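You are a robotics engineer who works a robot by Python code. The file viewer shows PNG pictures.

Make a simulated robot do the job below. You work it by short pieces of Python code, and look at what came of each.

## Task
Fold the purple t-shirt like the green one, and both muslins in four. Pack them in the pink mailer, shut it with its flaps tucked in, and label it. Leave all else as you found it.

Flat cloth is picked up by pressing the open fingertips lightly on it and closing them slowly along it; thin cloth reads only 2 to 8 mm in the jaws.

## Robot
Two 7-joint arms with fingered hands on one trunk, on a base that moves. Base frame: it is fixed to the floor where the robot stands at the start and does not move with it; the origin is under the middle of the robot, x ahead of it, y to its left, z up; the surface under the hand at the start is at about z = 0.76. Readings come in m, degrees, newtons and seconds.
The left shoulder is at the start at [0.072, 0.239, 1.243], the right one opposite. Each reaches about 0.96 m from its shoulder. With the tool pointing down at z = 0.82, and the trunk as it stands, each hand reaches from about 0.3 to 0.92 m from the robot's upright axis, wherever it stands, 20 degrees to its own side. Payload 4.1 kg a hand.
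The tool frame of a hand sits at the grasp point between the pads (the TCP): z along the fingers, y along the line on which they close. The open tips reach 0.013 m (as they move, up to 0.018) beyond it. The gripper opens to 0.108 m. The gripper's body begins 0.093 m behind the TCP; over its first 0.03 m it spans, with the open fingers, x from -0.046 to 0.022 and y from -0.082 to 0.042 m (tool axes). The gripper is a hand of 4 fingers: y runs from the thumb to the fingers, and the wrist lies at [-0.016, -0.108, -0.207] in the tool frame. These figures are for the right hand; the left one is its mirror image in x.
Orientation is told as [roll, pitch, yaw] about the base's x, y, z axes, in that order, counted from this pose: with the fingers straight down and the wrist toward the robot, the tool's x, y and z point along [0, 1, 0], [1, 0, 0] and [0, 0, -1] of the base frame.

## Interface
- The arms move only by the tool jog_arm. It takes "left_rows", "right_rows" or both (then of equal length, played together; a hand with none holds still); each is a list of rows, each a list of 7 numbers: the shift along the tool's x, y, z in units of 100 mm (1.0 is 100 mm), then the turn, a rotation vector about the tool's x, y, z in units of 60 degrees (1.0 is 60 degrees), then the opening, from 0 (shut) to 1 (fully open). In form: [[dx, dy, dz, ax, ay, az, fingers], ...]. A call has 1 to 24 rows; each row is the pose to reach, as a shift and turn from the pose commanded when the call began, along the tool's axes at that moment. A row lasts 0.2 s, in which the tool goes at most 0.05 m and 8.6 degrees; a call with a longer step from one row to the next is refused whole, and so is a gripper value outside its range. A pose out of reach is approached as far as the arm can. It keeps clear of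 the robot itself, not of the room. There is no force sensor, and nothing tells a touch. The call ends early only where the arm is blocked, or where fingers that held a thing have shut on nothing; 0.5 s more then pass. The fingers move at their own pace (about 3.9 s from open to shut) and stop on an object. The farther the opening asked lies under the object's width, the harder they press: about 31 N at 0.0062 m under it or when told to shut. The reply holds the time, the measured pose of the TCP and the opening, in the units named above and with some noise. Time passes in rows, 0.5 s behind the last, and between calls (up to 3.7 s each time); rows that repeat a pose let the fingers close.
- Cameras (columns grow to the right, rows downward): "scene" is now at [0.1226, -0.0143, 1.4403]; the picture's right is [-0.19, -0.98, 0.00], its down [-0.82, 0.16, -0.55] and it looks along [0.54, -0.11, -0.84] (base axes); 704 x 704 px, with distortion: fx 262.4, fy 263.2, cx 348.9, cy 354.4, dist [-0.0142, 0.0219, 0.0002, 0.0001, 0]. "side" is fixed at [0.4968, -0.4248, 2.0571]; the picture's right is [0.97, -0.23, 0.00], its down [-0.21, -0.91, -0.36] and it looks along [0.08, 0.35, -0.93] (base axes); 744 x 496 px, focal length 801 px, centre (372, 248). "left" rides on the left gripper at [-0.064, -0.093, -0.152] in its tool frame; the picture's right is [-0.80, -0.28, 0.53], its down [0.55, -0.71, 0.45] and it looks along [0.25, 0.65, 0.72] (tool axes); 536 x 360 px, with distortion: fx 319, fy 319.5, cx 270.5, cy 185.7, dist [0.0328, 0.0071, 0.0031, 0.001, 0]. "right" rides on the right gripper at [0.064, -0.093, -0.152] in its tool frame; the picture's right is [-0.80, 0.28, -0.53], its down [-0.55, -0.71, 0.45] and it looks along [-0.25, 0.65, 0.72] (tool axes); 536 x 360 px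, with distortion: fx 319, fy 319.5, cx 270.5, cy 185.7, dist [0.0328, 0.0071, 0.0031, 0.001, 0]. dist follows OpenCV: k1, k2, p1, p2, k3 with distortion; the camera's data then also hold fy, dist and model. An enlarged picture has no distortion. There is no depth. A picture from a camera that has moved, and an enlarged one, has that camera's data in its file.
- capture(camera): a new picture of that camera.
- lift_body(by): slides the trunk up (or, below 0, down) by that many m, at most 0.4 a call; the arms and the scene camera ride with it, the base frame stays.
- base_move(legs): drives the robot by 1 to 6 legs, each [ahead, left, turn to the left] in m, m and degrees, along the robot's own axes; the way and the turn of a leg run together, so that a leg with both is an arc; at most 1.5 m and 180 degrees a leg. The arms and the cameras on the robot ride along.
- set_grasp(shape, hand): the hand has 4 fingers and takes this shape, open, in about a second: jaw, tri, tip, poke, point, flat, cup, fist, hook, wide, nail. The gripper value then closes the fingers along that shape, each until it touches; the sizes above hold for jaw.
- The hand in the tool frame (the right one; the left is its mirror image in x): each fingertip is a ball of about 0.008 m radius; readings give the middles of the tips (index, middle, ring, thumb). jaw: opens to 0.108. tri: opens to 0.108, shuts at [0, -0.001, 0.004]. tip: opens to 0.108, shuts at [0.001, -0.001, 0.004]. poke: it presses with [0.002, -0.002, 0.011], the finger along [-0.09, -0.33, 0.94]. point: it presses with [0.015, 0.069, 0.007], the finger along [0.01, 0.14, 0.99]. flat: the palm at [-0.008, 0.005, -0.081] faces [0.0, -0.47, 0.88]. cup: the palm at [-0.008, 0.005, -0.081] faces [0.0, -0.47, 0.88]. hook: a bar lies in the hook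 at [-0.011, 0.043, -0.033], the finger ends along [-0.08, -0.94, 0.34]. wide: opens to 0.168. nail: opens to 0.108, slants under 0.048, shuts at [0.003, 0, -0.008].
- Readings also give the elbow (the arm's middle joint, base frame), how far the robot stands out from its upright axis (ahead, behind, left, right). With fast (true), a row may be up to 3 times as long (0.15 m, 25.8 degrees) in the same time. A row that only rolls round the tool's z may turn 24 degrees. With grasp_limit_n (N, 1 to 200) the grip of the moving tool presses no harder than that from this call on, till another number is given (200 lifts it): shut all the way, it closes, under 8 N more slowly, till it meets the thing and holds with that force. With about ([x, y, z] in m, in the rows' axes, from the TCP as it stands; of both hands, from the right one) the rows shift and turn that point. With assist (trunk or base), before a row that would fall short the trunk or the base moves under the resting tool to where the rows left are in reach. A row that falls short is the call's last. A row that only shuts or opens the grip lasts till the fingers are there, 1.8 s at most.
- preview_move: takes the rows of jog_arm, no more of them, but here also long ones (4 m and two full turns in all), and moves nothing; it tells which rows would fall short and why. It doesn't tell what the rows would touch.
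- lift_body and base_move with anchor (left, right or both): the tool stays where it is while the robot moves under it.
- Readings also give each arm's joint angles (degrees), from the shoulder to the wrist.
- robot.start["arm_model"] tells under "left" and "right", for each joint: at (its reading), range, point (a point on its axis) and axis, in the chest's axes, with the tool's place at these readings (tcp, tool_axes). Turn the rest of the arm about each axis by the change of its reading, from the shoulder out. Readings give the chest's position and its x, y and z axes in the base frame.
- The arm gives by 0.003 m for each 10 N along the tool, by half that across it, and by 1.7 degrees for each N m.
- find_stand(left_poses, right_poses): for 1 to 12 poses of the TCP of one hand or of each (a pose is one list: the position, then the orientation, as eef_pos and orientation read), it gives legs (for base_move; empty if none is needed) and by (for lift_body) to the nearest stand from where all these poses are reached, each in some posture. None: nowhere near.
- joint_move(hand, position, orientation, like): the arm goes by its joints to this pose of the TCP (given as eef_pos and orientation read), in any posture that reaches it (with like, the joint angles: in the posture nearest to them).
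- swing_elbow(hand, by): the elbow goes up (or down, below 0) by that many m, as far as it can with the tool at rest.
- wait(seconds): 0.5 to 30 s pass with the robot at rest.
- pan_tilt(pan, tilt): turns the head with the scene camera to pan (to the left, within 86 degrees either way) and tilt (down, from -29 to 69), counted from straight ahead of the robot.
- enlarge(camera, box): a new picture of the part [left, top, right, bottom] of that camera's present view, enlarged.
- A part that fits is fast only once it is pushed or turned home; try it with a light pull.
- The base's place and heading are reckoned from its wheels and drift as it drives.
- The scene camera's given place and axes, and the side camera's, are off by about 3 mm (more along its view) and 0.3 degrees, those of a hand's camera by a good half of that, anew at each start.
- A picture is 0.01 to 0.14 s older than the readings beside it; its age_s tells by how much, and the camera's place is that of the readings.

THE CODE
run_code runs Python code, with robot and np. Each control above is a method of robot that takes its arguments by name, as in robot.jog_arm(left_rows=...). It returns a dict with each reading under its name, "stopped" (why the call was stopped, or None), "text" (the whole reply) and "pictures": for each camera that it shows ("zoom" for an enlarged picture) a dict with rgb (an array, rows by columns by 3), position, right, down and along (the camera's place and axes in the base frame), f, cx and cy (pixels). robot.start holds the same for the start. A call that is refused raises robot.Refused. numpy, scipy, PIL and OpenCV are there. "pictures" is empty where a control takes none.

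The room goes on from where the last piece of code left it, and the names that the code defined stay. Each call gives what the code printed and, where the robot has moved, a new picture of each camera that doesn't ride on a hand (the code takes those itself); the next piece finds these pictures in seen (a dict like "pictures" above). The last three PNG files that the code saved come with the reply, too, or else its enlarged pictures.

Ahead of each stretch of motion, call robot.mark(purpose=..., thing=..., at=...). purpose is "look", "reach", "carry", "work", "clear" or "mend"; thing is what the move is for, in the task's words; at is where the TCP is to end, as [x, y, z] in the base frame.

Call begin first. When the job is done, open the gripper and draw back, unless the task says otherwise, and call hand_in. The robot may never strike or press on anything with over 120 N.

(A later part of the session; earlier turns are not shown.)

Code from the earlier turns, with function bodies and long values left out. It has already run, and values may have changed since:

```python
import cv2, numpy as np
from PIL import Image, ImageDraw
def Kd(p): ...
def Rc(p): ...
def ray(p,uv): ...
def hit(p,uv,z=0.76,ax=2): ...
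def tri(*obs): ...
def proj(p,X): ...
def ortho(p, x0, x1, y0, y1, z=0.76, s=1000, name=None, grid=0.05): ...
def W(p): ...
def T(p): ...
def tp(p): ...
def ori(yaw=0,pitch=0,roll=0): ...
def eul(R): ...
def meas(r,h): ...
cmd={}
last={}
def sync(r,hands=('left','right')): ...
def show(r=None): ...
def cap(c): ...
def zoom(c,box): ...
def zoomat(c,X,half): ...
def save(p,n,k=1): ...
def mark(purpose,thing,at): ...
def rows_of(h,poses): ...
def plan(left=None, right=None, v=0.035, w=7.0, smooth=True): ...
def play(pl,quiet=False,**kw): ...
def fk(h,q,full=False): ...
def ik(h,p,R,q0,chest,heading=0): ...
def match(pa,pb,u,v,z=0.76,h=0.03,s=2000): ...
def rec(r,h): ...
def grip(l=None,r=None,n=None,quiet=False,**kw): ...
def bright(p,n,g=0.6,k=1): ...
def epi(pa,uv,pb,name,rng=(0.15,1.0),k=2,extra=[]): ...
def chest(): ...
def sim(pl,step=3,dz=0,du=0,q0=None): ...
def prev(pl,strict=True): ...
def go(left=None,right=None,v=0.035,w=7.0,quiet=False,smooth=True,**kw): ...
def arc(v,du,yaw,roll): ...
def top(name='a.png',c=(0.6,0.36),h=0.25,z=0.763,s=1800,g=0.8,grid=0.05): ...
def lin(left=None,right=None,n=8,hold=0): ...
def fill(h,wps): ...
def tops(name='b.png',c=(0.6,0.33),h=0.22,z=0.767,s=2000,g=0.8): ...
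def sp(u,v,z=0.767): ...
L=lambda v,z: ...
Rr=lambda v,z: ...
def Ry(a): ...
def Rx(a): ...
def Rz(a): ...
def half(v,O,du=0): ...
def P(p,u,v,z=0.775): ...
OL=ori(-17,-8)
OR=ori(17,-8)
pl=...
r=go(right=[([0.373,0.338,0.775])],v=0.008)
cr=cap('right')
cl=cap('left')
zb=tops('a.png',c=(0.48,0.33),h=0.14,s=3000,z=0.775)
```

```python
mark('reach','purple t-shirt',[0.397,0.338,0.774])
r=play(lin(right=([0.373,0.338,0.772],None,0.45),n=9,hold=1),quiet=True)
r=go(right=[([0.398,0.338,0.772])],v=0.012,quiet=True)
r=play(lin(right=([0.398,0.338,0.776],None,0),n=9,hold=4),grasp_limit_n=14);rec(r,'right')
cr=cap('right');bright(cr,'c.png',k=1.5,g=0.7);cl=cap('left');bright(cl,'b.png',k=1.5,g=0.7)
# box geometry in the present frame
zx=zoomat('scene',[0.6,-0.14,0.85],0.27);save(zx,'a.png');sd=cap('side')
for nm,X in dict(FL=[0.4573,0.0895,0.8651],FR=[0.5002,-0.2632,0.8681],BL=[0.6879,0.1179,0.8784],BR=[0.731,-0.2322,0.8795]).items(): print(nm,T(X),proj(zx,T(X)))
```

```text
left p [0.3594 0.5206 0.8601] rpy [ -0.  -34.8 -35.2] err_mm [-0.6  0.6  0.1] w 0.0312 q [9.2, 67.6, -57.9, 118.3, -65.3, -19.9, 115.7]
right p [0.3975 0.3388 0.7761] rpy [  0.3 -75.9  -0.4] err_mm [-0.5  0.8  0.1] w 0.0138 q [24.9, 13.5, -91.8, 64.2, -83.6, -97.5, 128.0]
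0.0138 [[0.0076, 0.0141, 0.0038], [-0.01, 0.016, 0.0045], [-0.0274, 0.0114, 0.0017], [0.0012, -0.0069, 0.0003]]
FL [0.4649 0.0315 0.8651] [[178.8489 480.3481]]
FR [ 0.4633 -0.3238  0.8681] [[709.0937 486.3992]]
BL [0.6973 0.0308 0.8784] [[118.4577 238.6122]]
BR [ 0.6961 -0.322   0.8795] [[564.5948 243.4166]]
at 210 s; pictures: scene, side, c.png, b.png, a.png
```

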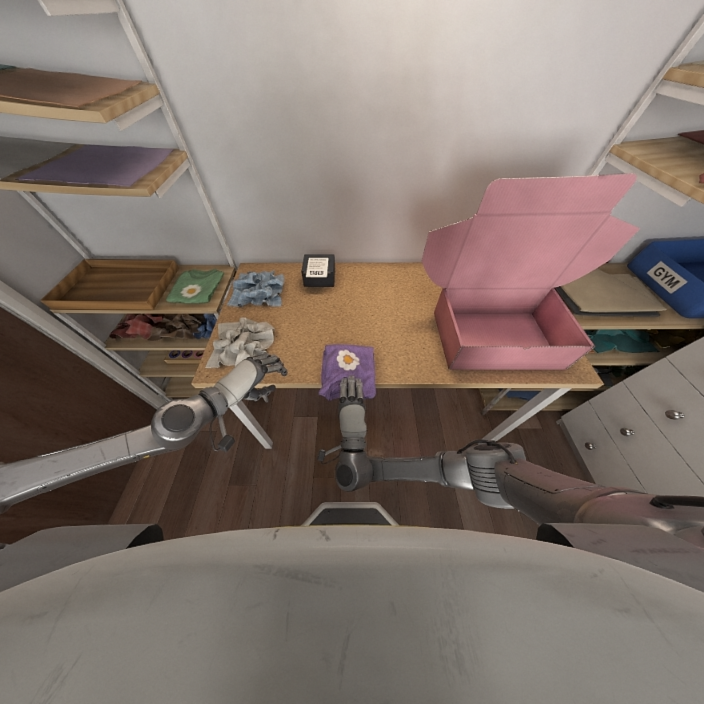

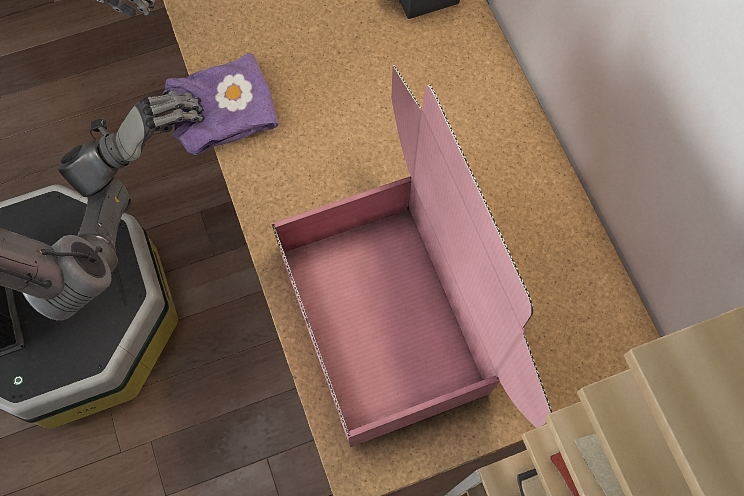

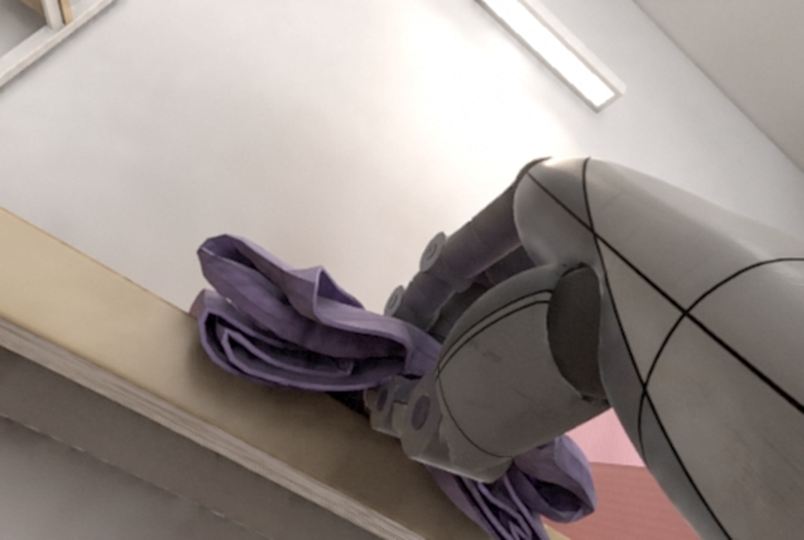

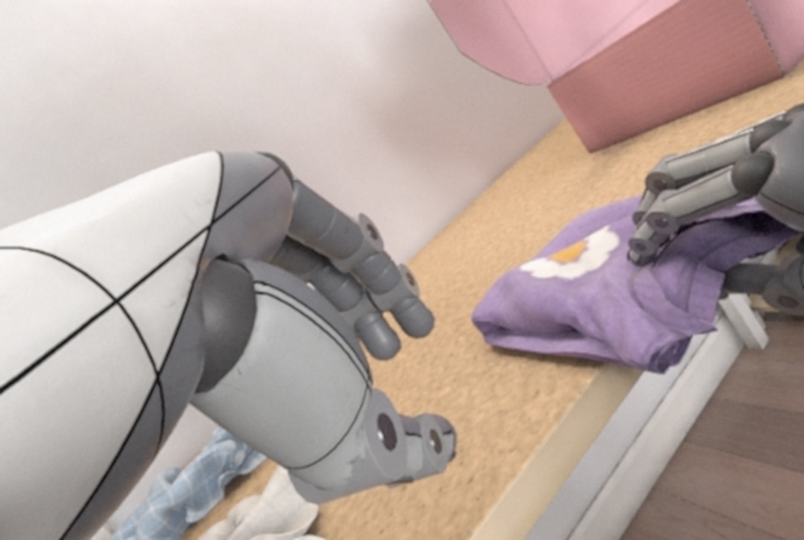

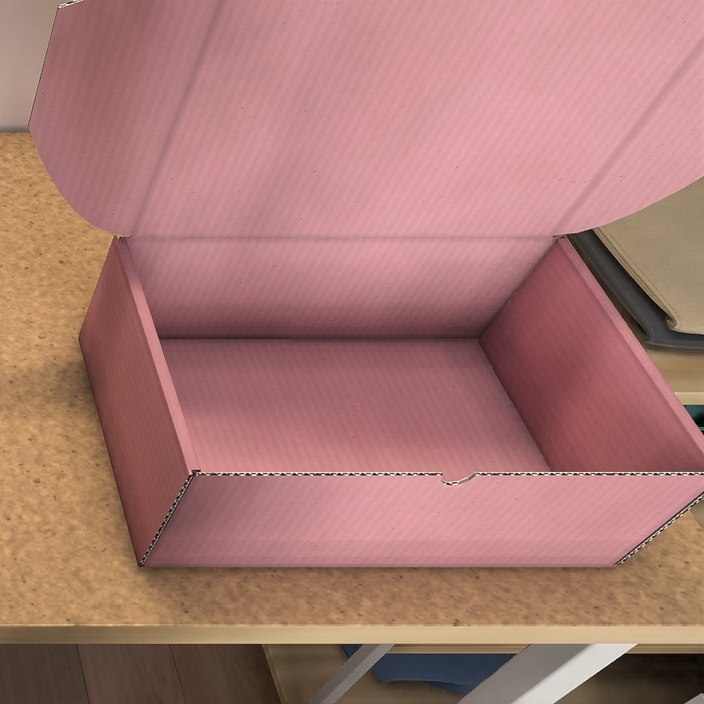

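```python
print(hit(zx,(141,566),0.761),hit(zx,(615,566),0.761),hit(zx,(80,340),0.761),hit(zx,(480,338),0.764))
mark('carry','purple t-shirt',[0.578,-0.11,0.79])
pl=plan(right=[([0.425,0.338,0.84],ori(0,-58)),([0.48,0.33,0.93],ori(-5,-32)),([0.53,0.24,1.04],ori(-30,-15)),([0.56,0.05,1.07],ori(-65,-8)),([0.578,-0.2,1.05],ori(-90,-5)),([0.578,-0.255,0.97],ori(-90,-5))],v=0.03,w=6)
sim(pl,step=5);prev(pl);r=play(pl)
zx=zoomat('scene',[0.6,-0.2,0.88],0.2);bright(zx,'a.png',g=0.8)
cr=cap('right');bright(cr,'c.png',k=1.5,g=0.7)
zb=zoomat('side',[0.58,-0.2,0.85],0.17);bright(zb,'b.png',g=0.8)
```

```text
[0.4627 0.0253 0.761 ] [ 0.4685 -0.3345  0.761 ] [0.7011 0.0297 0.761 ] [ 0.7065 -0.3245  0.764 ]
r 0 [0.401 0.338 0.783] [ 25.  15. -91.  68. -82. -96. 126.] 
r 5 [0.45  0.334 0.881] [ 33.  23. -82. 104. -49. -90.  96.] 
r 10 [0.505 0.286 0.984] [  41.   18.  -58.  114.  -17. -110.   78.] 
r 15 [0.541 0.171 1.051] [  41.   -5.  -16.  102.  -40. -114.   47.] 
r 20 [0.562 0.028 1.068] [  49.   -2.    7.   90.  -50. -114.   47.] 
r 25 [ 0.572 -0.118  1.057] [  50.    9.   17.   80.  -46. -110.   53.] 
r 30 [ 0.578 -0.237  0.997] [  49.   18.   23.   65.  -41. -100.   62.] 
r 32 [ 0.578 -0.255  0.97 ] [ 48.  19.  24.  62. -40. -96.  63.] 
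left p [0.3596 0.5193 0.8602] rpy [ -0.  -34.8 -35.2] err_mm [-0.4 -0.7  0.2] w 0.0312 q [9.1, 67.6, -58.0, 118.5, -65.4, -20.0, 115.7]
right p [ 0.5779 -0.2549  0.9702] rpy [ -0.1  -5.2 -89.8] err_mm [-0.1  0.1  0.2] w 0.0081 q [49.1, 15.9, 30.2, 62.5, -46.5, -93.9, 59.9]
at 221 s; pictures: scene, side, a.png, c.png, b.png
```

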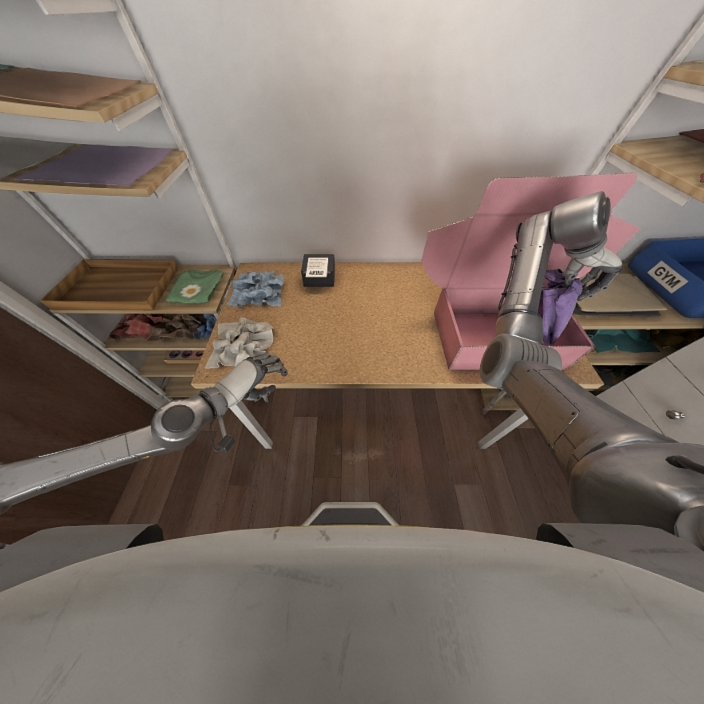

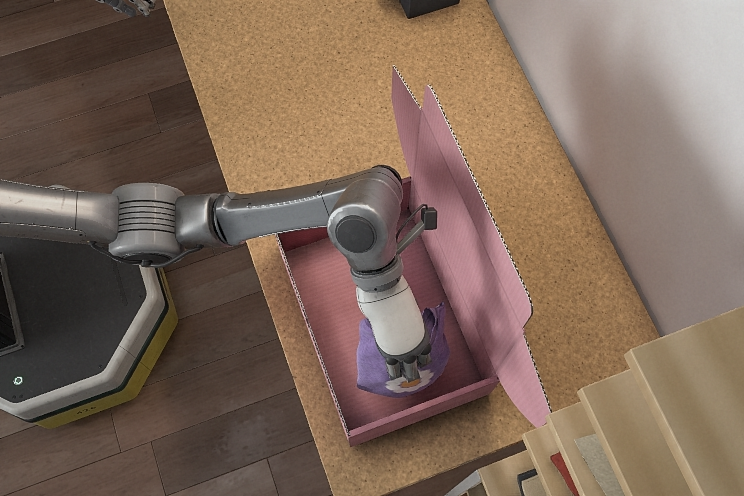

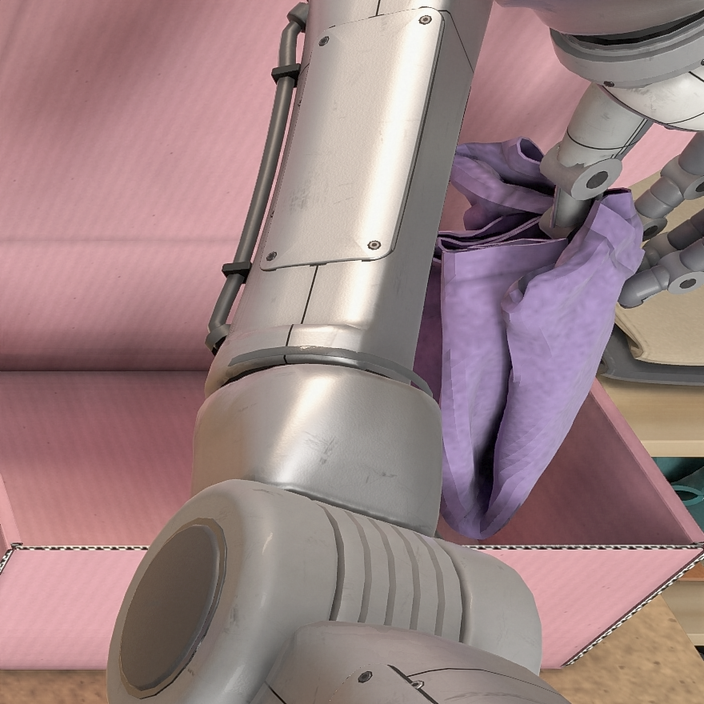

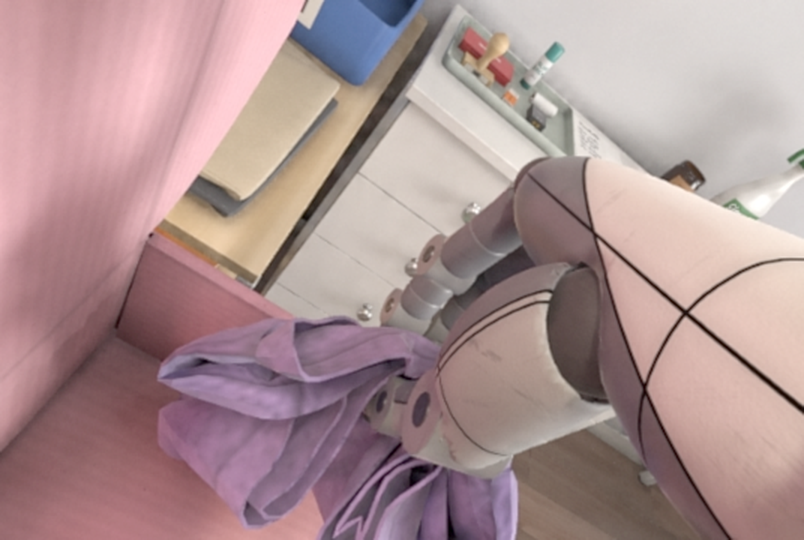

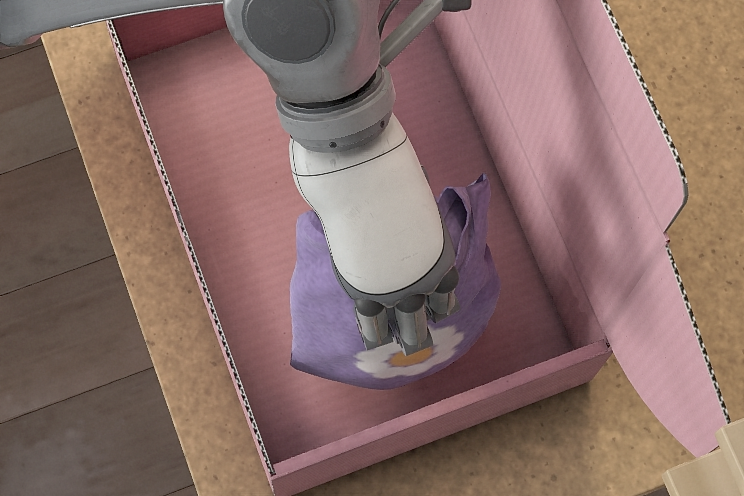

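```python
r=go(right=[([0.587,-0.265,0.93]),([0.587,-0.235,0.89],ori(-90,-10)),([0.587,-0.185,0.855],ori(-90,-14)),([0.587,-0.14,0.822],ori(-90,-14)),([0.587,-0.112,0.798],ori(-90,-12))],v=0.018)
cr=cap('right');bright(cr,'c.png',k=1.5,g=0.7)
zb=zoomat('side',[0.58,-0.15,0.80],0.15);bright(zb,'b.png',g=0.8)
zx=zoomat('scene',[0.6,-0.15,0.82],0.2);bright(zx,'a.png',g=0.8)
```

```text
left p [0.3595 0.5198 0.8601] rpy [ -0.  -34.8 -35.2] err_mm [-0.5 -0.2  0.1] w 0.0312 q [9.1, 67.6, -58.0, 118.5, -65.3, -20.0, 115.7]
right p [ 0.5868 -0.1116  0.7985] rpy [  0.  -12.1 -90.2] err_mm [-0.2  0.4  0.5] w 0.0084 q [40.0, 1.4, 20.6, 51.7, -56.8, -85.7, 87.4]
at 225 s; pictures: scene, side, c.png, b.png, a.png
```

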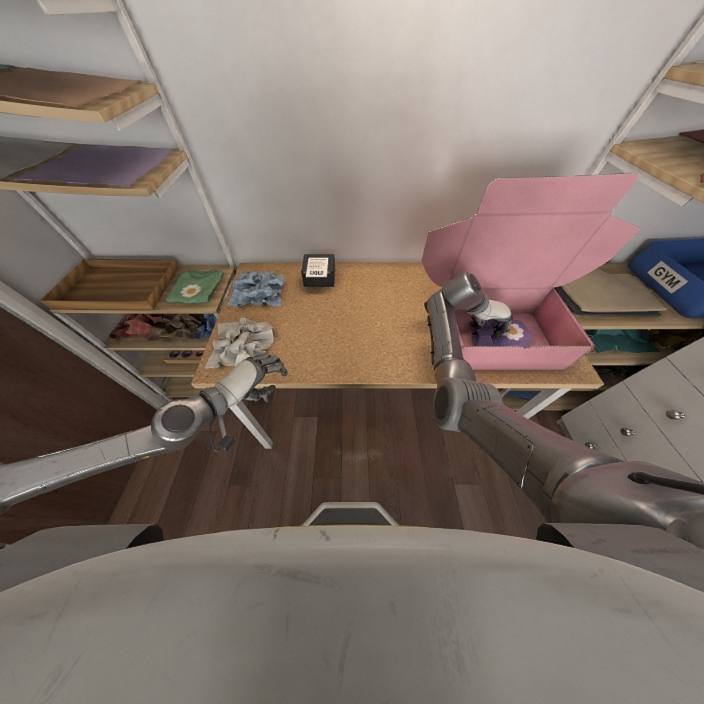

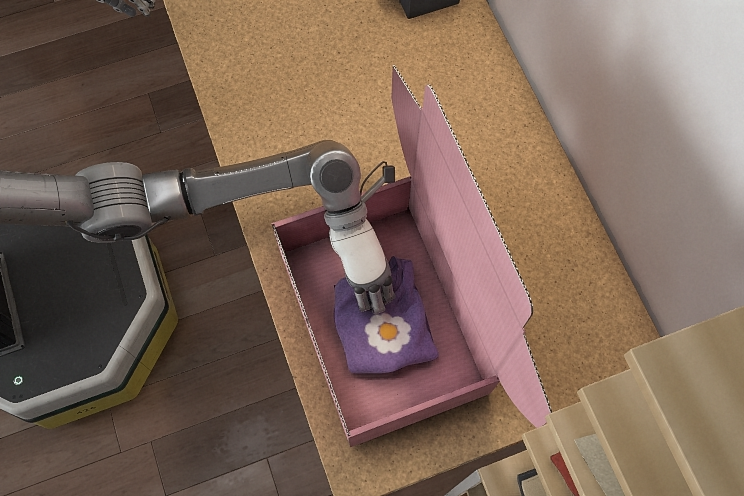

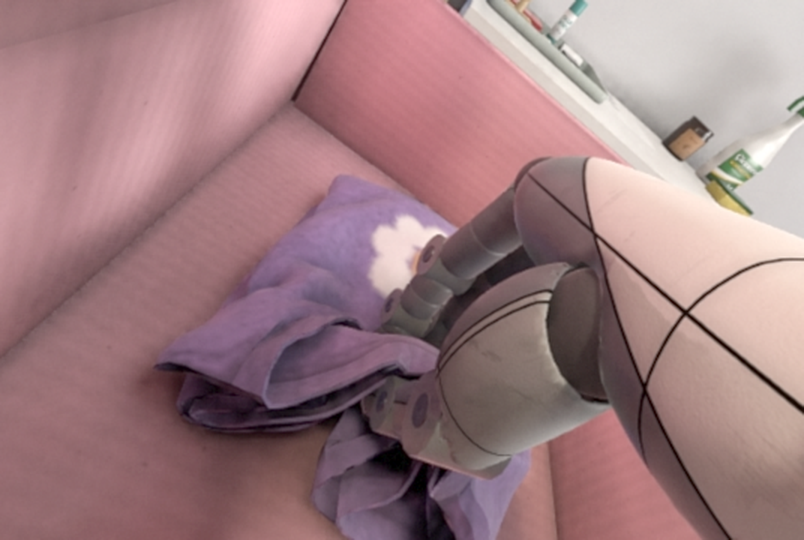

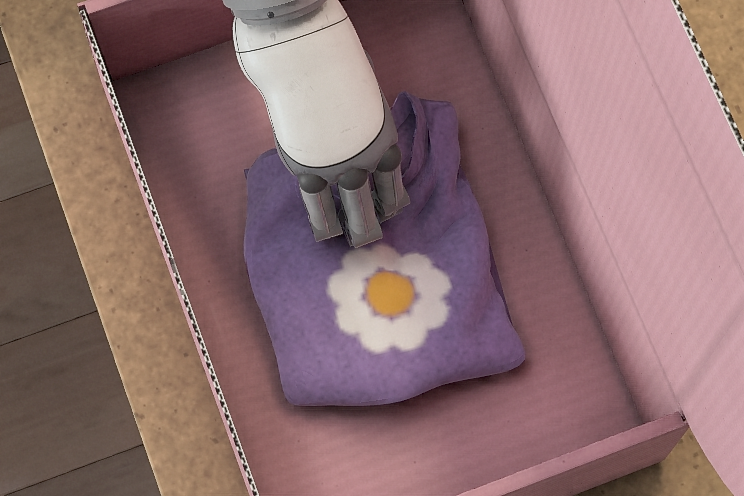

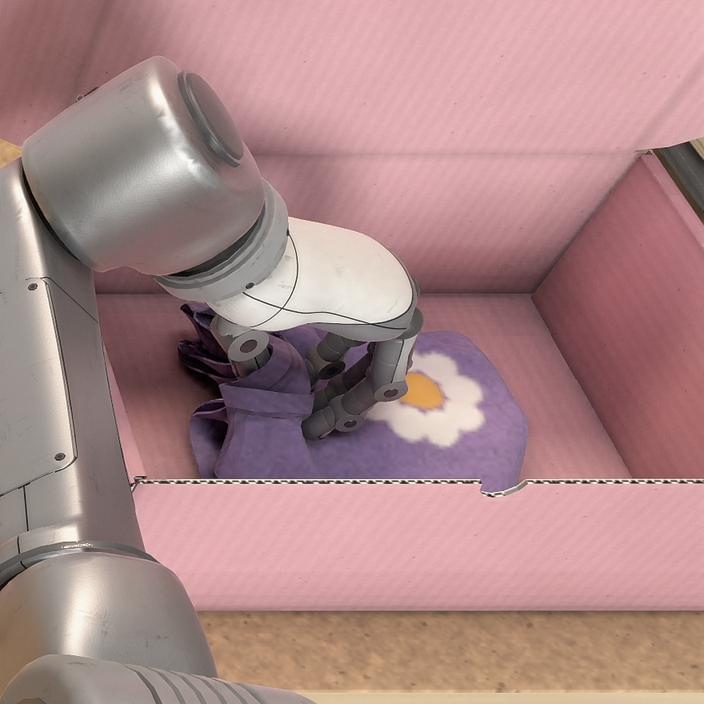

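```python
mark('clear','purple t-shirt',[0.56,0.0,0.96])
r=play(lin(right=([0.587,-0.095,0.80],ori(-90,-3),0.4),n=8),quiet=True)
r=go(right=[([0.587,-0.08,0.812],ori(-90,10),0.42),([0.587,-0.06,0.812],ori(-90,22)),([0.587,-0.06,0.87],ori(-88,18)),([0.56,-0.02,0.95],ori(-75,5)),([0.53,0.10,0.96],ori(-55,0))],v=[0.012,0.012,0.025,0.03,0.03])
zb=zoomat('side',[0.58,-0.15,0.78],0.12);bright(zb,'b.png',g=0.8)
zx=zoomat('scene',[0.6,-0.15,0.80],0.14);bright(zx,'a.png',g=0.7)
q=dict(zb);ortho(q,0.46,0.72,-0.3,0.02,0.78,2600,'c.png')
```

```text
left p [0.3597 0.5198 0.86  ] rpy [ -0.  -34.8 -35.2] err_mm [-0.3 -0.2  0. ] w 0.0312 q [9.3, 67.6, -58.1, 118.5, -65.1, -20.1, 115.5]
right p [0.5295 0.1006 0.9604] rpy [ -0.1   0.1 -55.2] err_mm [-0.5  0.6  0.4] w 0.0447 q [34.8, -2.8, -6.8, 99.0, -34.7, -115.3, 53.8]
at 231 s; pictures: scene, side, b.png, a.png, c.png
```

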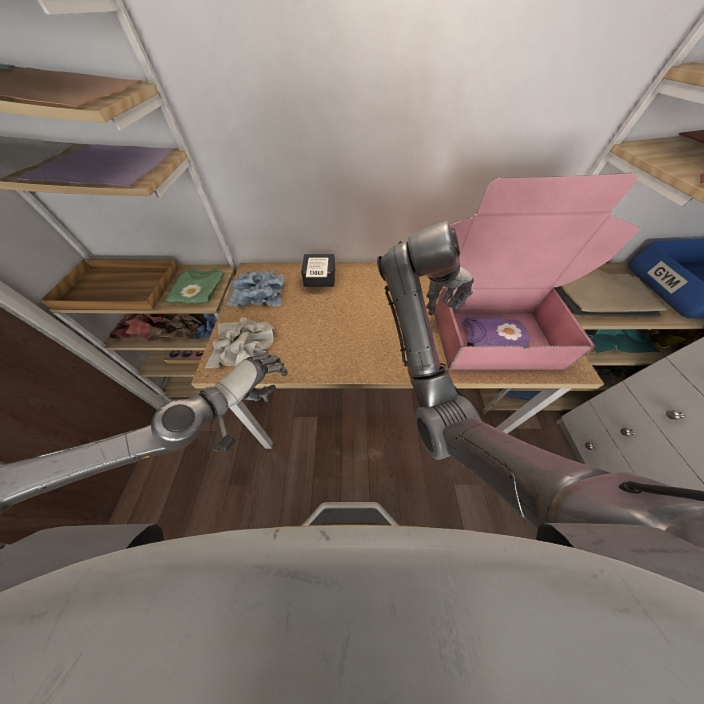

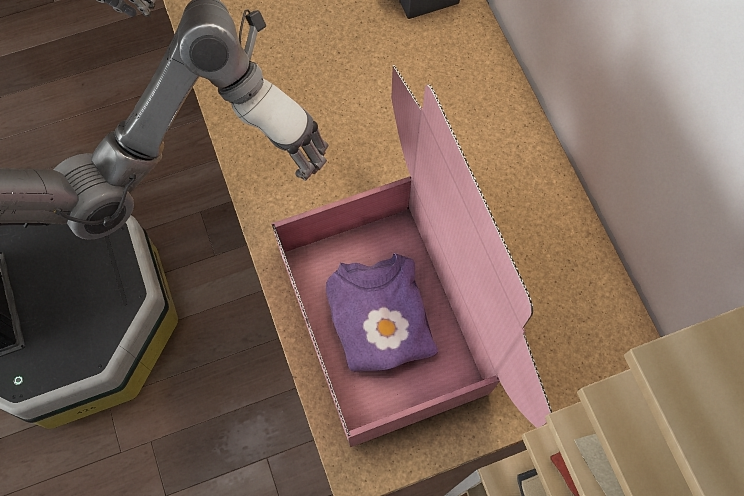

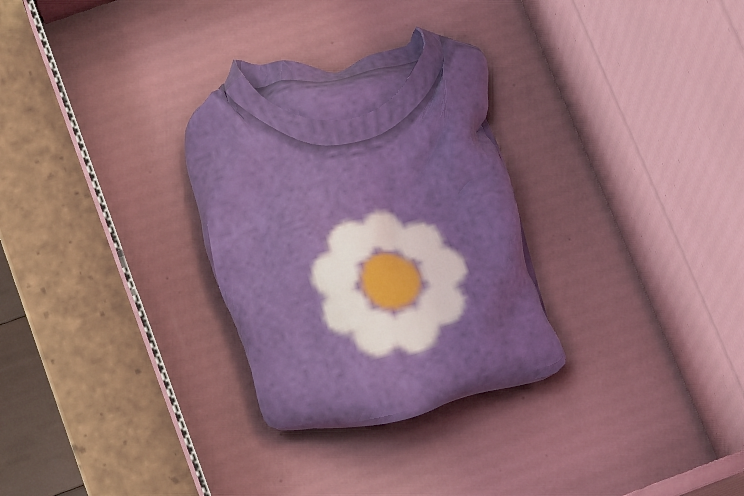

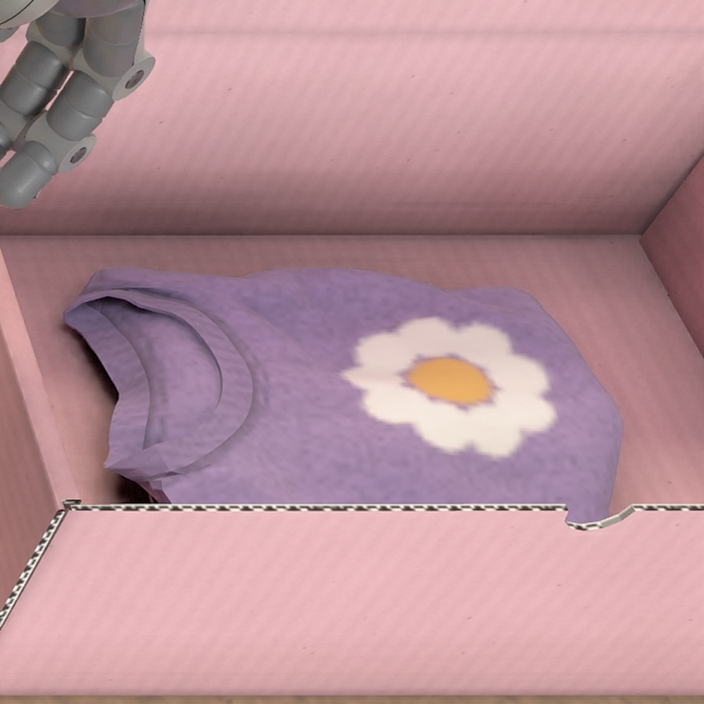

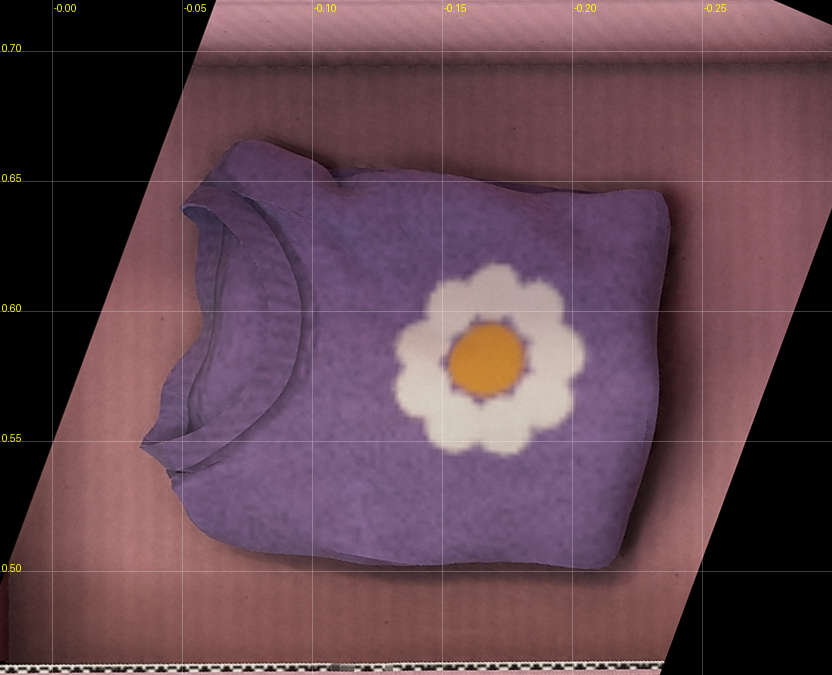

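```python
for n,a,b in[('flower',(451,379),(391,281)),('collar far',(66,316),(418,29)),('collar near',(105,466),(235,61)),('front neck',(222,385),(338,122))]:
    print(n,tri((zx,a),(zb,b)))
cr=cap('right');bright(cr,'c.png',k=2,g=0.7)
zg=zoomat('scene',[0.85,0.96,0.76],0.13);bright(zg,'a.png',g=0.8)
```

```text
flower (array([ 0.579 , -0.1747,  0.8097]), np.float64(0.0005708530166203371))
collar far (array([ 0.6403, -0.0502,  0.778 ]), np.float64(0.00040103154216481477))
collar near (array([ 0.5479, -0.039 ,  0.792 ]), np.float64(0.0002918384256655685))
front neck (array([ 0.583 , -0.0897,  0.8011]), np.float64(0.0004737685893229752))
at 231 s; pictures: c.png, a.png
```

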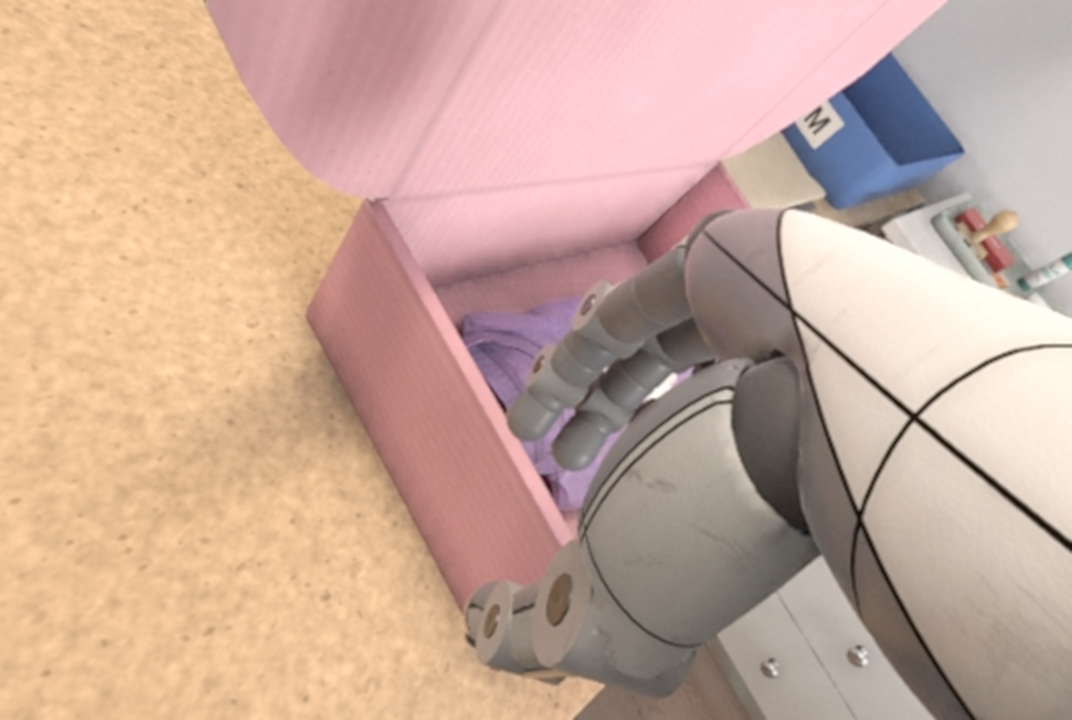

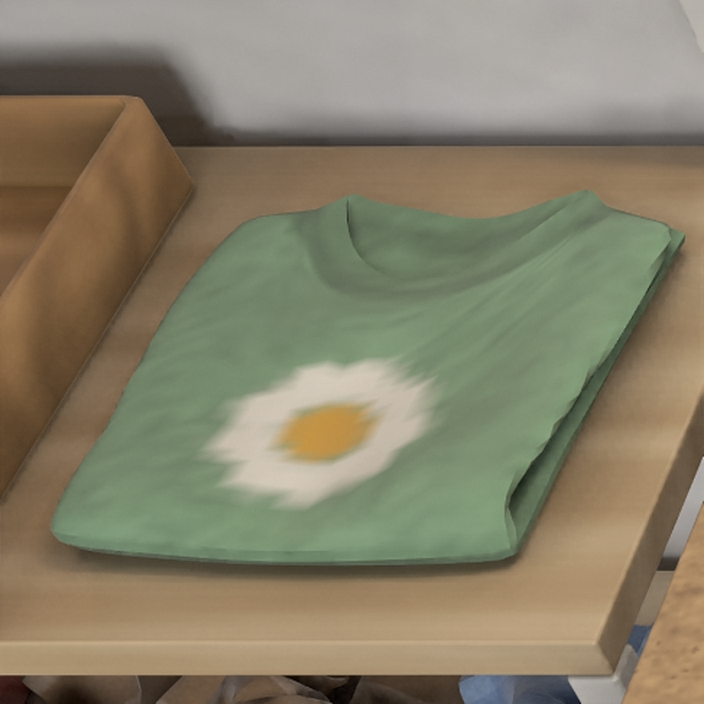

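```python
mark('work','purple t-shirt',[0.588,-0.148,0.789])
r=go(right=[([0.57,-0.06,0.95],ori(-80,0),0.7),([0.588,-0.148,0.87],ori(-90,-1),0.85),([0.588,-0.148,0.825]),([0.588,-0.148,0.789])],v=[0.035,0.035,0.025,0.01])
r=go(right=[([0.588,-0.148,0.86]),([0.56,-0.04,0.95],ori(-75,0),0.6),([0.53,0.12,0.96],ori(-45,-5),0.4)],v=0.035,quiet=True)
zb=zoomat('side',[0.58,-0.15,0.78],0.12);bright(zb,'b.png',g=0.8)
zx=zoomat('scene',[0.6,-0.15,0.80],0.14);bright(zx,'a.png',g=0.7)
ortho(zb,0.46,0.72,-0.3,0.02,0.78,2600,'c.png');
def flower(p):
    a=p['rgb'].astype(float);m=(a[...,0]>1.25*a[...,2]+30)&(a[...,1]>1.25*a[...,2]+10)&(a[...,0]>a[...,1])
    uv=proj(p,[0.58,-0.172,0.795])[0];yy,xx=np.mgrid[:m.shape[0],:m.shape[1]];m&=(np.hypot(xx-uv[0],yy-uv[1])<75)
    return (xx[m].mean(),yy[m].mean())
print(tri((zx,flower(zx)),(zb,flower(zb))))
```

```text
left p [0.3596 0.5197 0.8602] rpy [ -0.  -34.8 -35.2] err_mm [-0.4 -0.3  0.2] w 0.0312 q [9.2, 67.6, -58.0, 118.5, -65.3, -20.0, 115.6]
right p [ 0.588  -0.1474  0.7902] rpy [  0.1  -1.1 -90. ] err_mm [-0.   0.6  1.2] w 0.0939 q [38.5, 11.6, 10.9, 54.1, -32.0, -89.8, 85.2]
(array([ 0.5801, -0.1754,  0.8006]), np.float64(0.001074370876950957))
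at 239 s; pictures: scene, side, b.png, a.png, c.png
```

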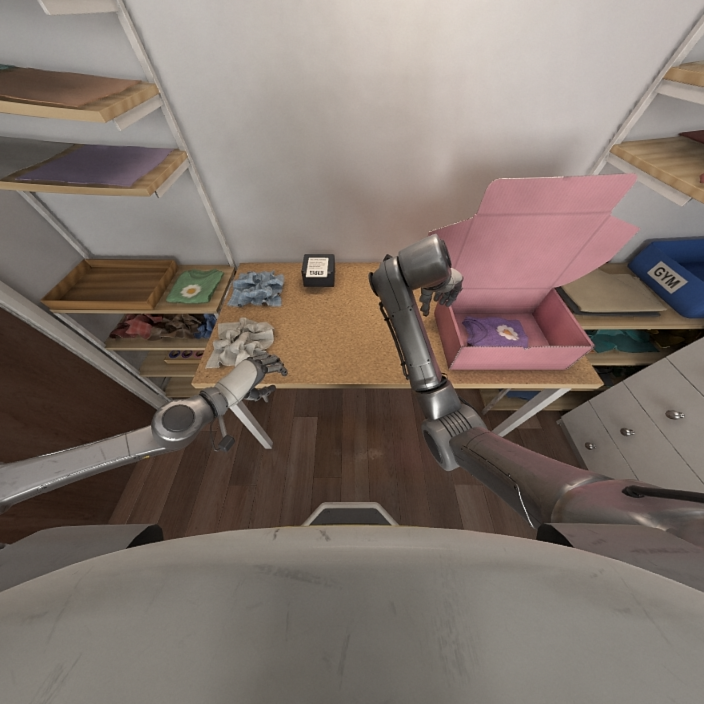

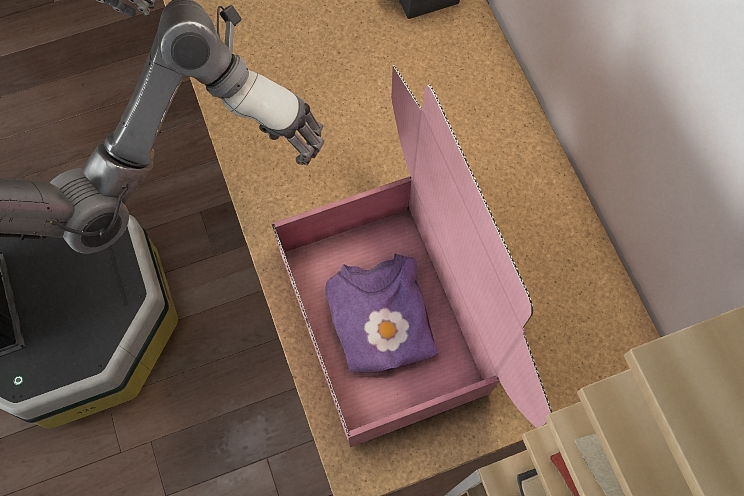

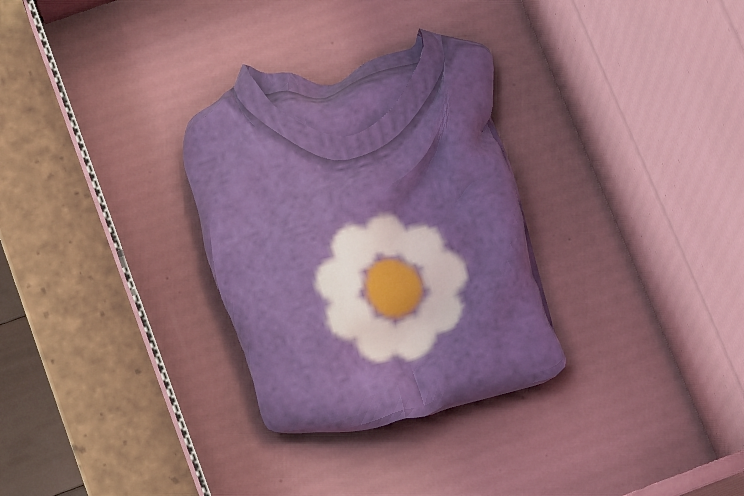

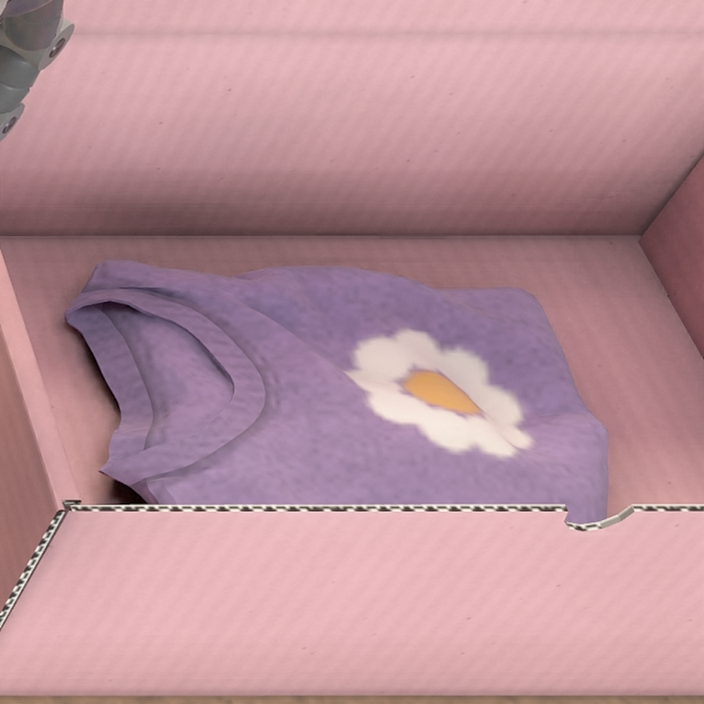

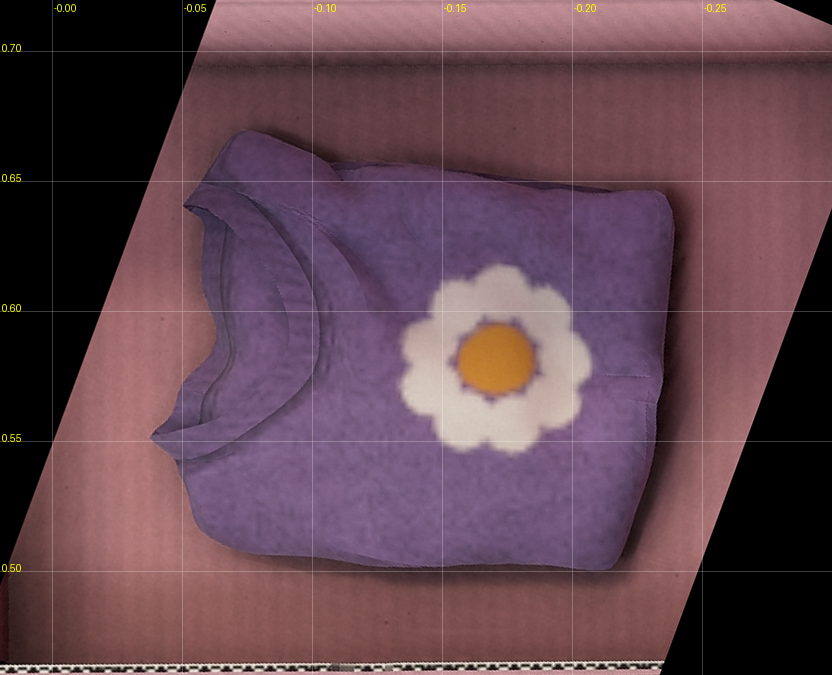

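```python
zm=zoomat('scene',[0.55,0.68,0.775],0.13);bright(zm,'a.png',g=0.9)
zn=zoomat('scene',[0.83,0.69,0.775],0.13);bright(zn,'b.png',g=0.9)
q=zoomat('scene',[0.68,0.68,0.775],0.28);ortho(q,0.40,0.98,0.5,0.85,0.765,1700,'c.png')
```

```text
at 239 s; pictures: a.png, b.png, c.png
```

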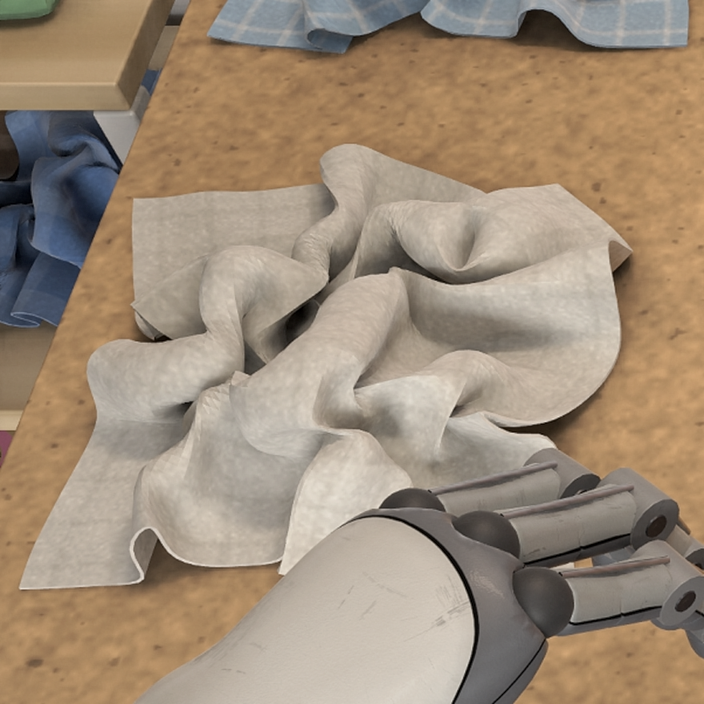

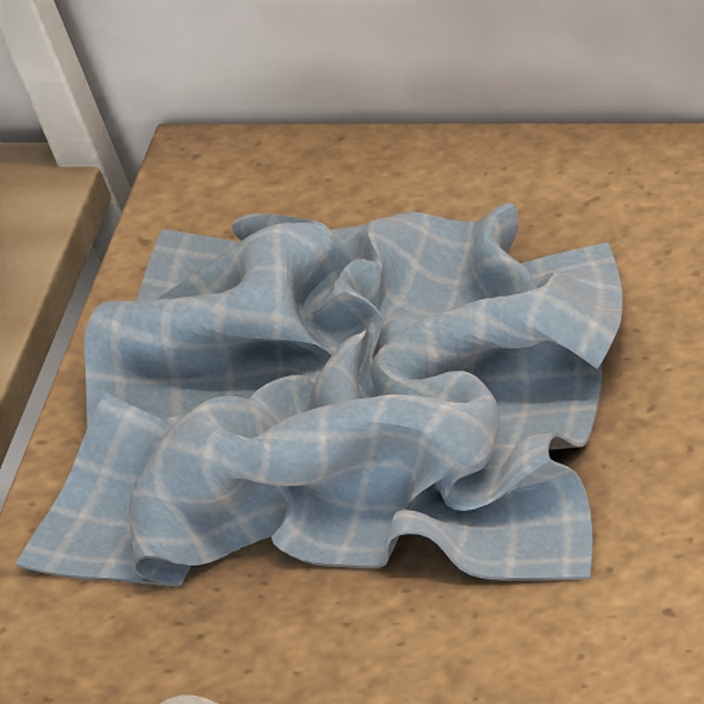

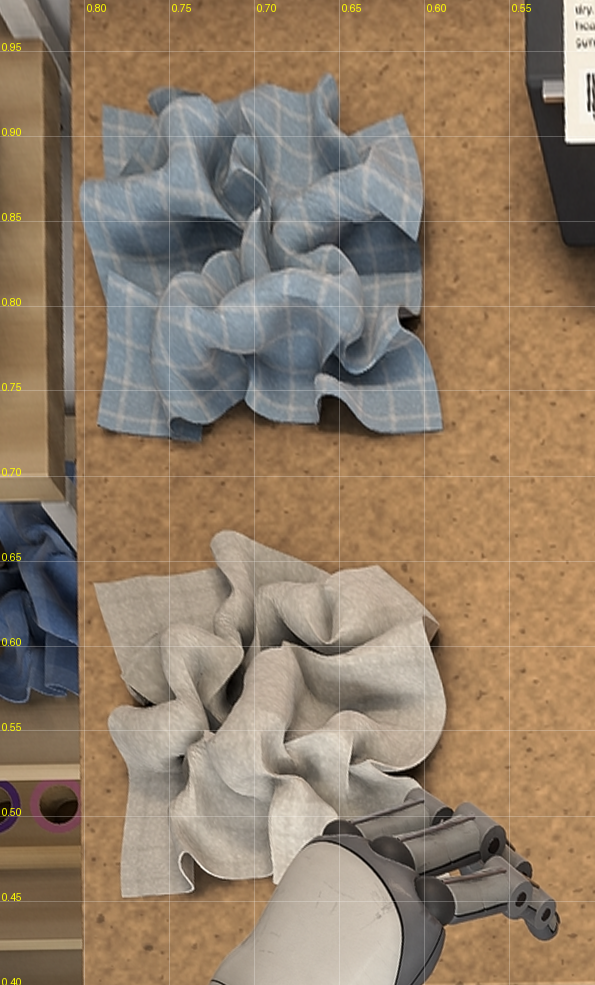

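```python
mark('reach','grey muslin',[0.48,0.763,0.772])
pl=plan(left=[([0.42,0.68,0.87],ori(-20,-15),0.3),([0.479,0.763,0.825],ori(-12,-1.5),0.25)],right=[([0.5,0.45,0.88],ori(0,-3),0.3),([0.486,0.603,0.825],ori(15,-1.5),0.25)],v=0.04)
sim(pl,step=6);prev(pl);r=play(pl)
cl=cap('left');cr=cap('right');bright(cl,'a.png',k=2,g=1);bright(cr,'b.png',k=2,g=1)
def mk(p,pts,name,k=2,g=1):
    I=Image.fromarray((255*(p['rgb']/255.)**g).astype(np.uint8));I=I.resize((int(I.width*k),int(I.height*k)),Image.LANCZOS);D=ImageDraw.Draw(I)
    for X in pts:
        x,y=proj(p,X)[0]*k;D.ellipse([x-4,y-4,x+4,y+4],outline='red',width=2)
    I.save(name)
def tips(h,p=None,R=None,z=0.762):
    p=cmd[h][0] if p is None else np.array(p);R=cmd[h][1] if R is None else R
    o=[p+R@np.array(t) for t in last[h+'_fingertips']]
    return [np.array([a[0],a[1],z]) for a in o]
mk(cl,tips('left')+tips('right'),'a.png');mk(cr,tips('left')+tips('right'),'b.png')
```

```text
l 0 [0.362 0.526 0.86 ] [ 10.  68. -59. 118. -64. -20. 115.] 
l 6 [0.401 0.629 0.867] [ 24.  81. -71. 118. -38. -23. 110.] 
l 12 [0.464 0.742 0.837] [ 52.  83. -98. 106.  -4. -17.  98.] 
l 14 [0.479 0.763 0.825] [  59.   81. -106.  101.    4.  -15.   95.] 
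r 0 [0.529 0.133 0.957] [  31.   -1.  -15.  103.  -32. -110.   51.] 
r 6 [0.509 0.346 0.905] [ 28. -11. -32.  95. -27. -98.  48.] 
r 12 [0.49  0.564 0.839] [ 37. -22. -43.  66. -17. -77.  50.] 
r 14 [0.486 0.603 0.825] [ 43. -22. -48.  58. -10. -73.  54.] 
left p [0.4791 0.7632 0.8258] rpy [ -0.2  -1.4 -12. ] err_mm [0.1 0.2 0.8] w 0.0279 q [56.7, 81.7, -102.5, 103.2, 8.3, -16.6, 89.8]
right p [0.4862 0.6031 0.8252] rpy [-0.2 -1.5 15. ] err_mm [0.2 0.1 0.2] w 0.0276 q [66.3, -5.8, -84.6, 68.2, 24.8, -71.2, 85.8]
at 242 s; pictures: scene, side, a.png, b.png
```

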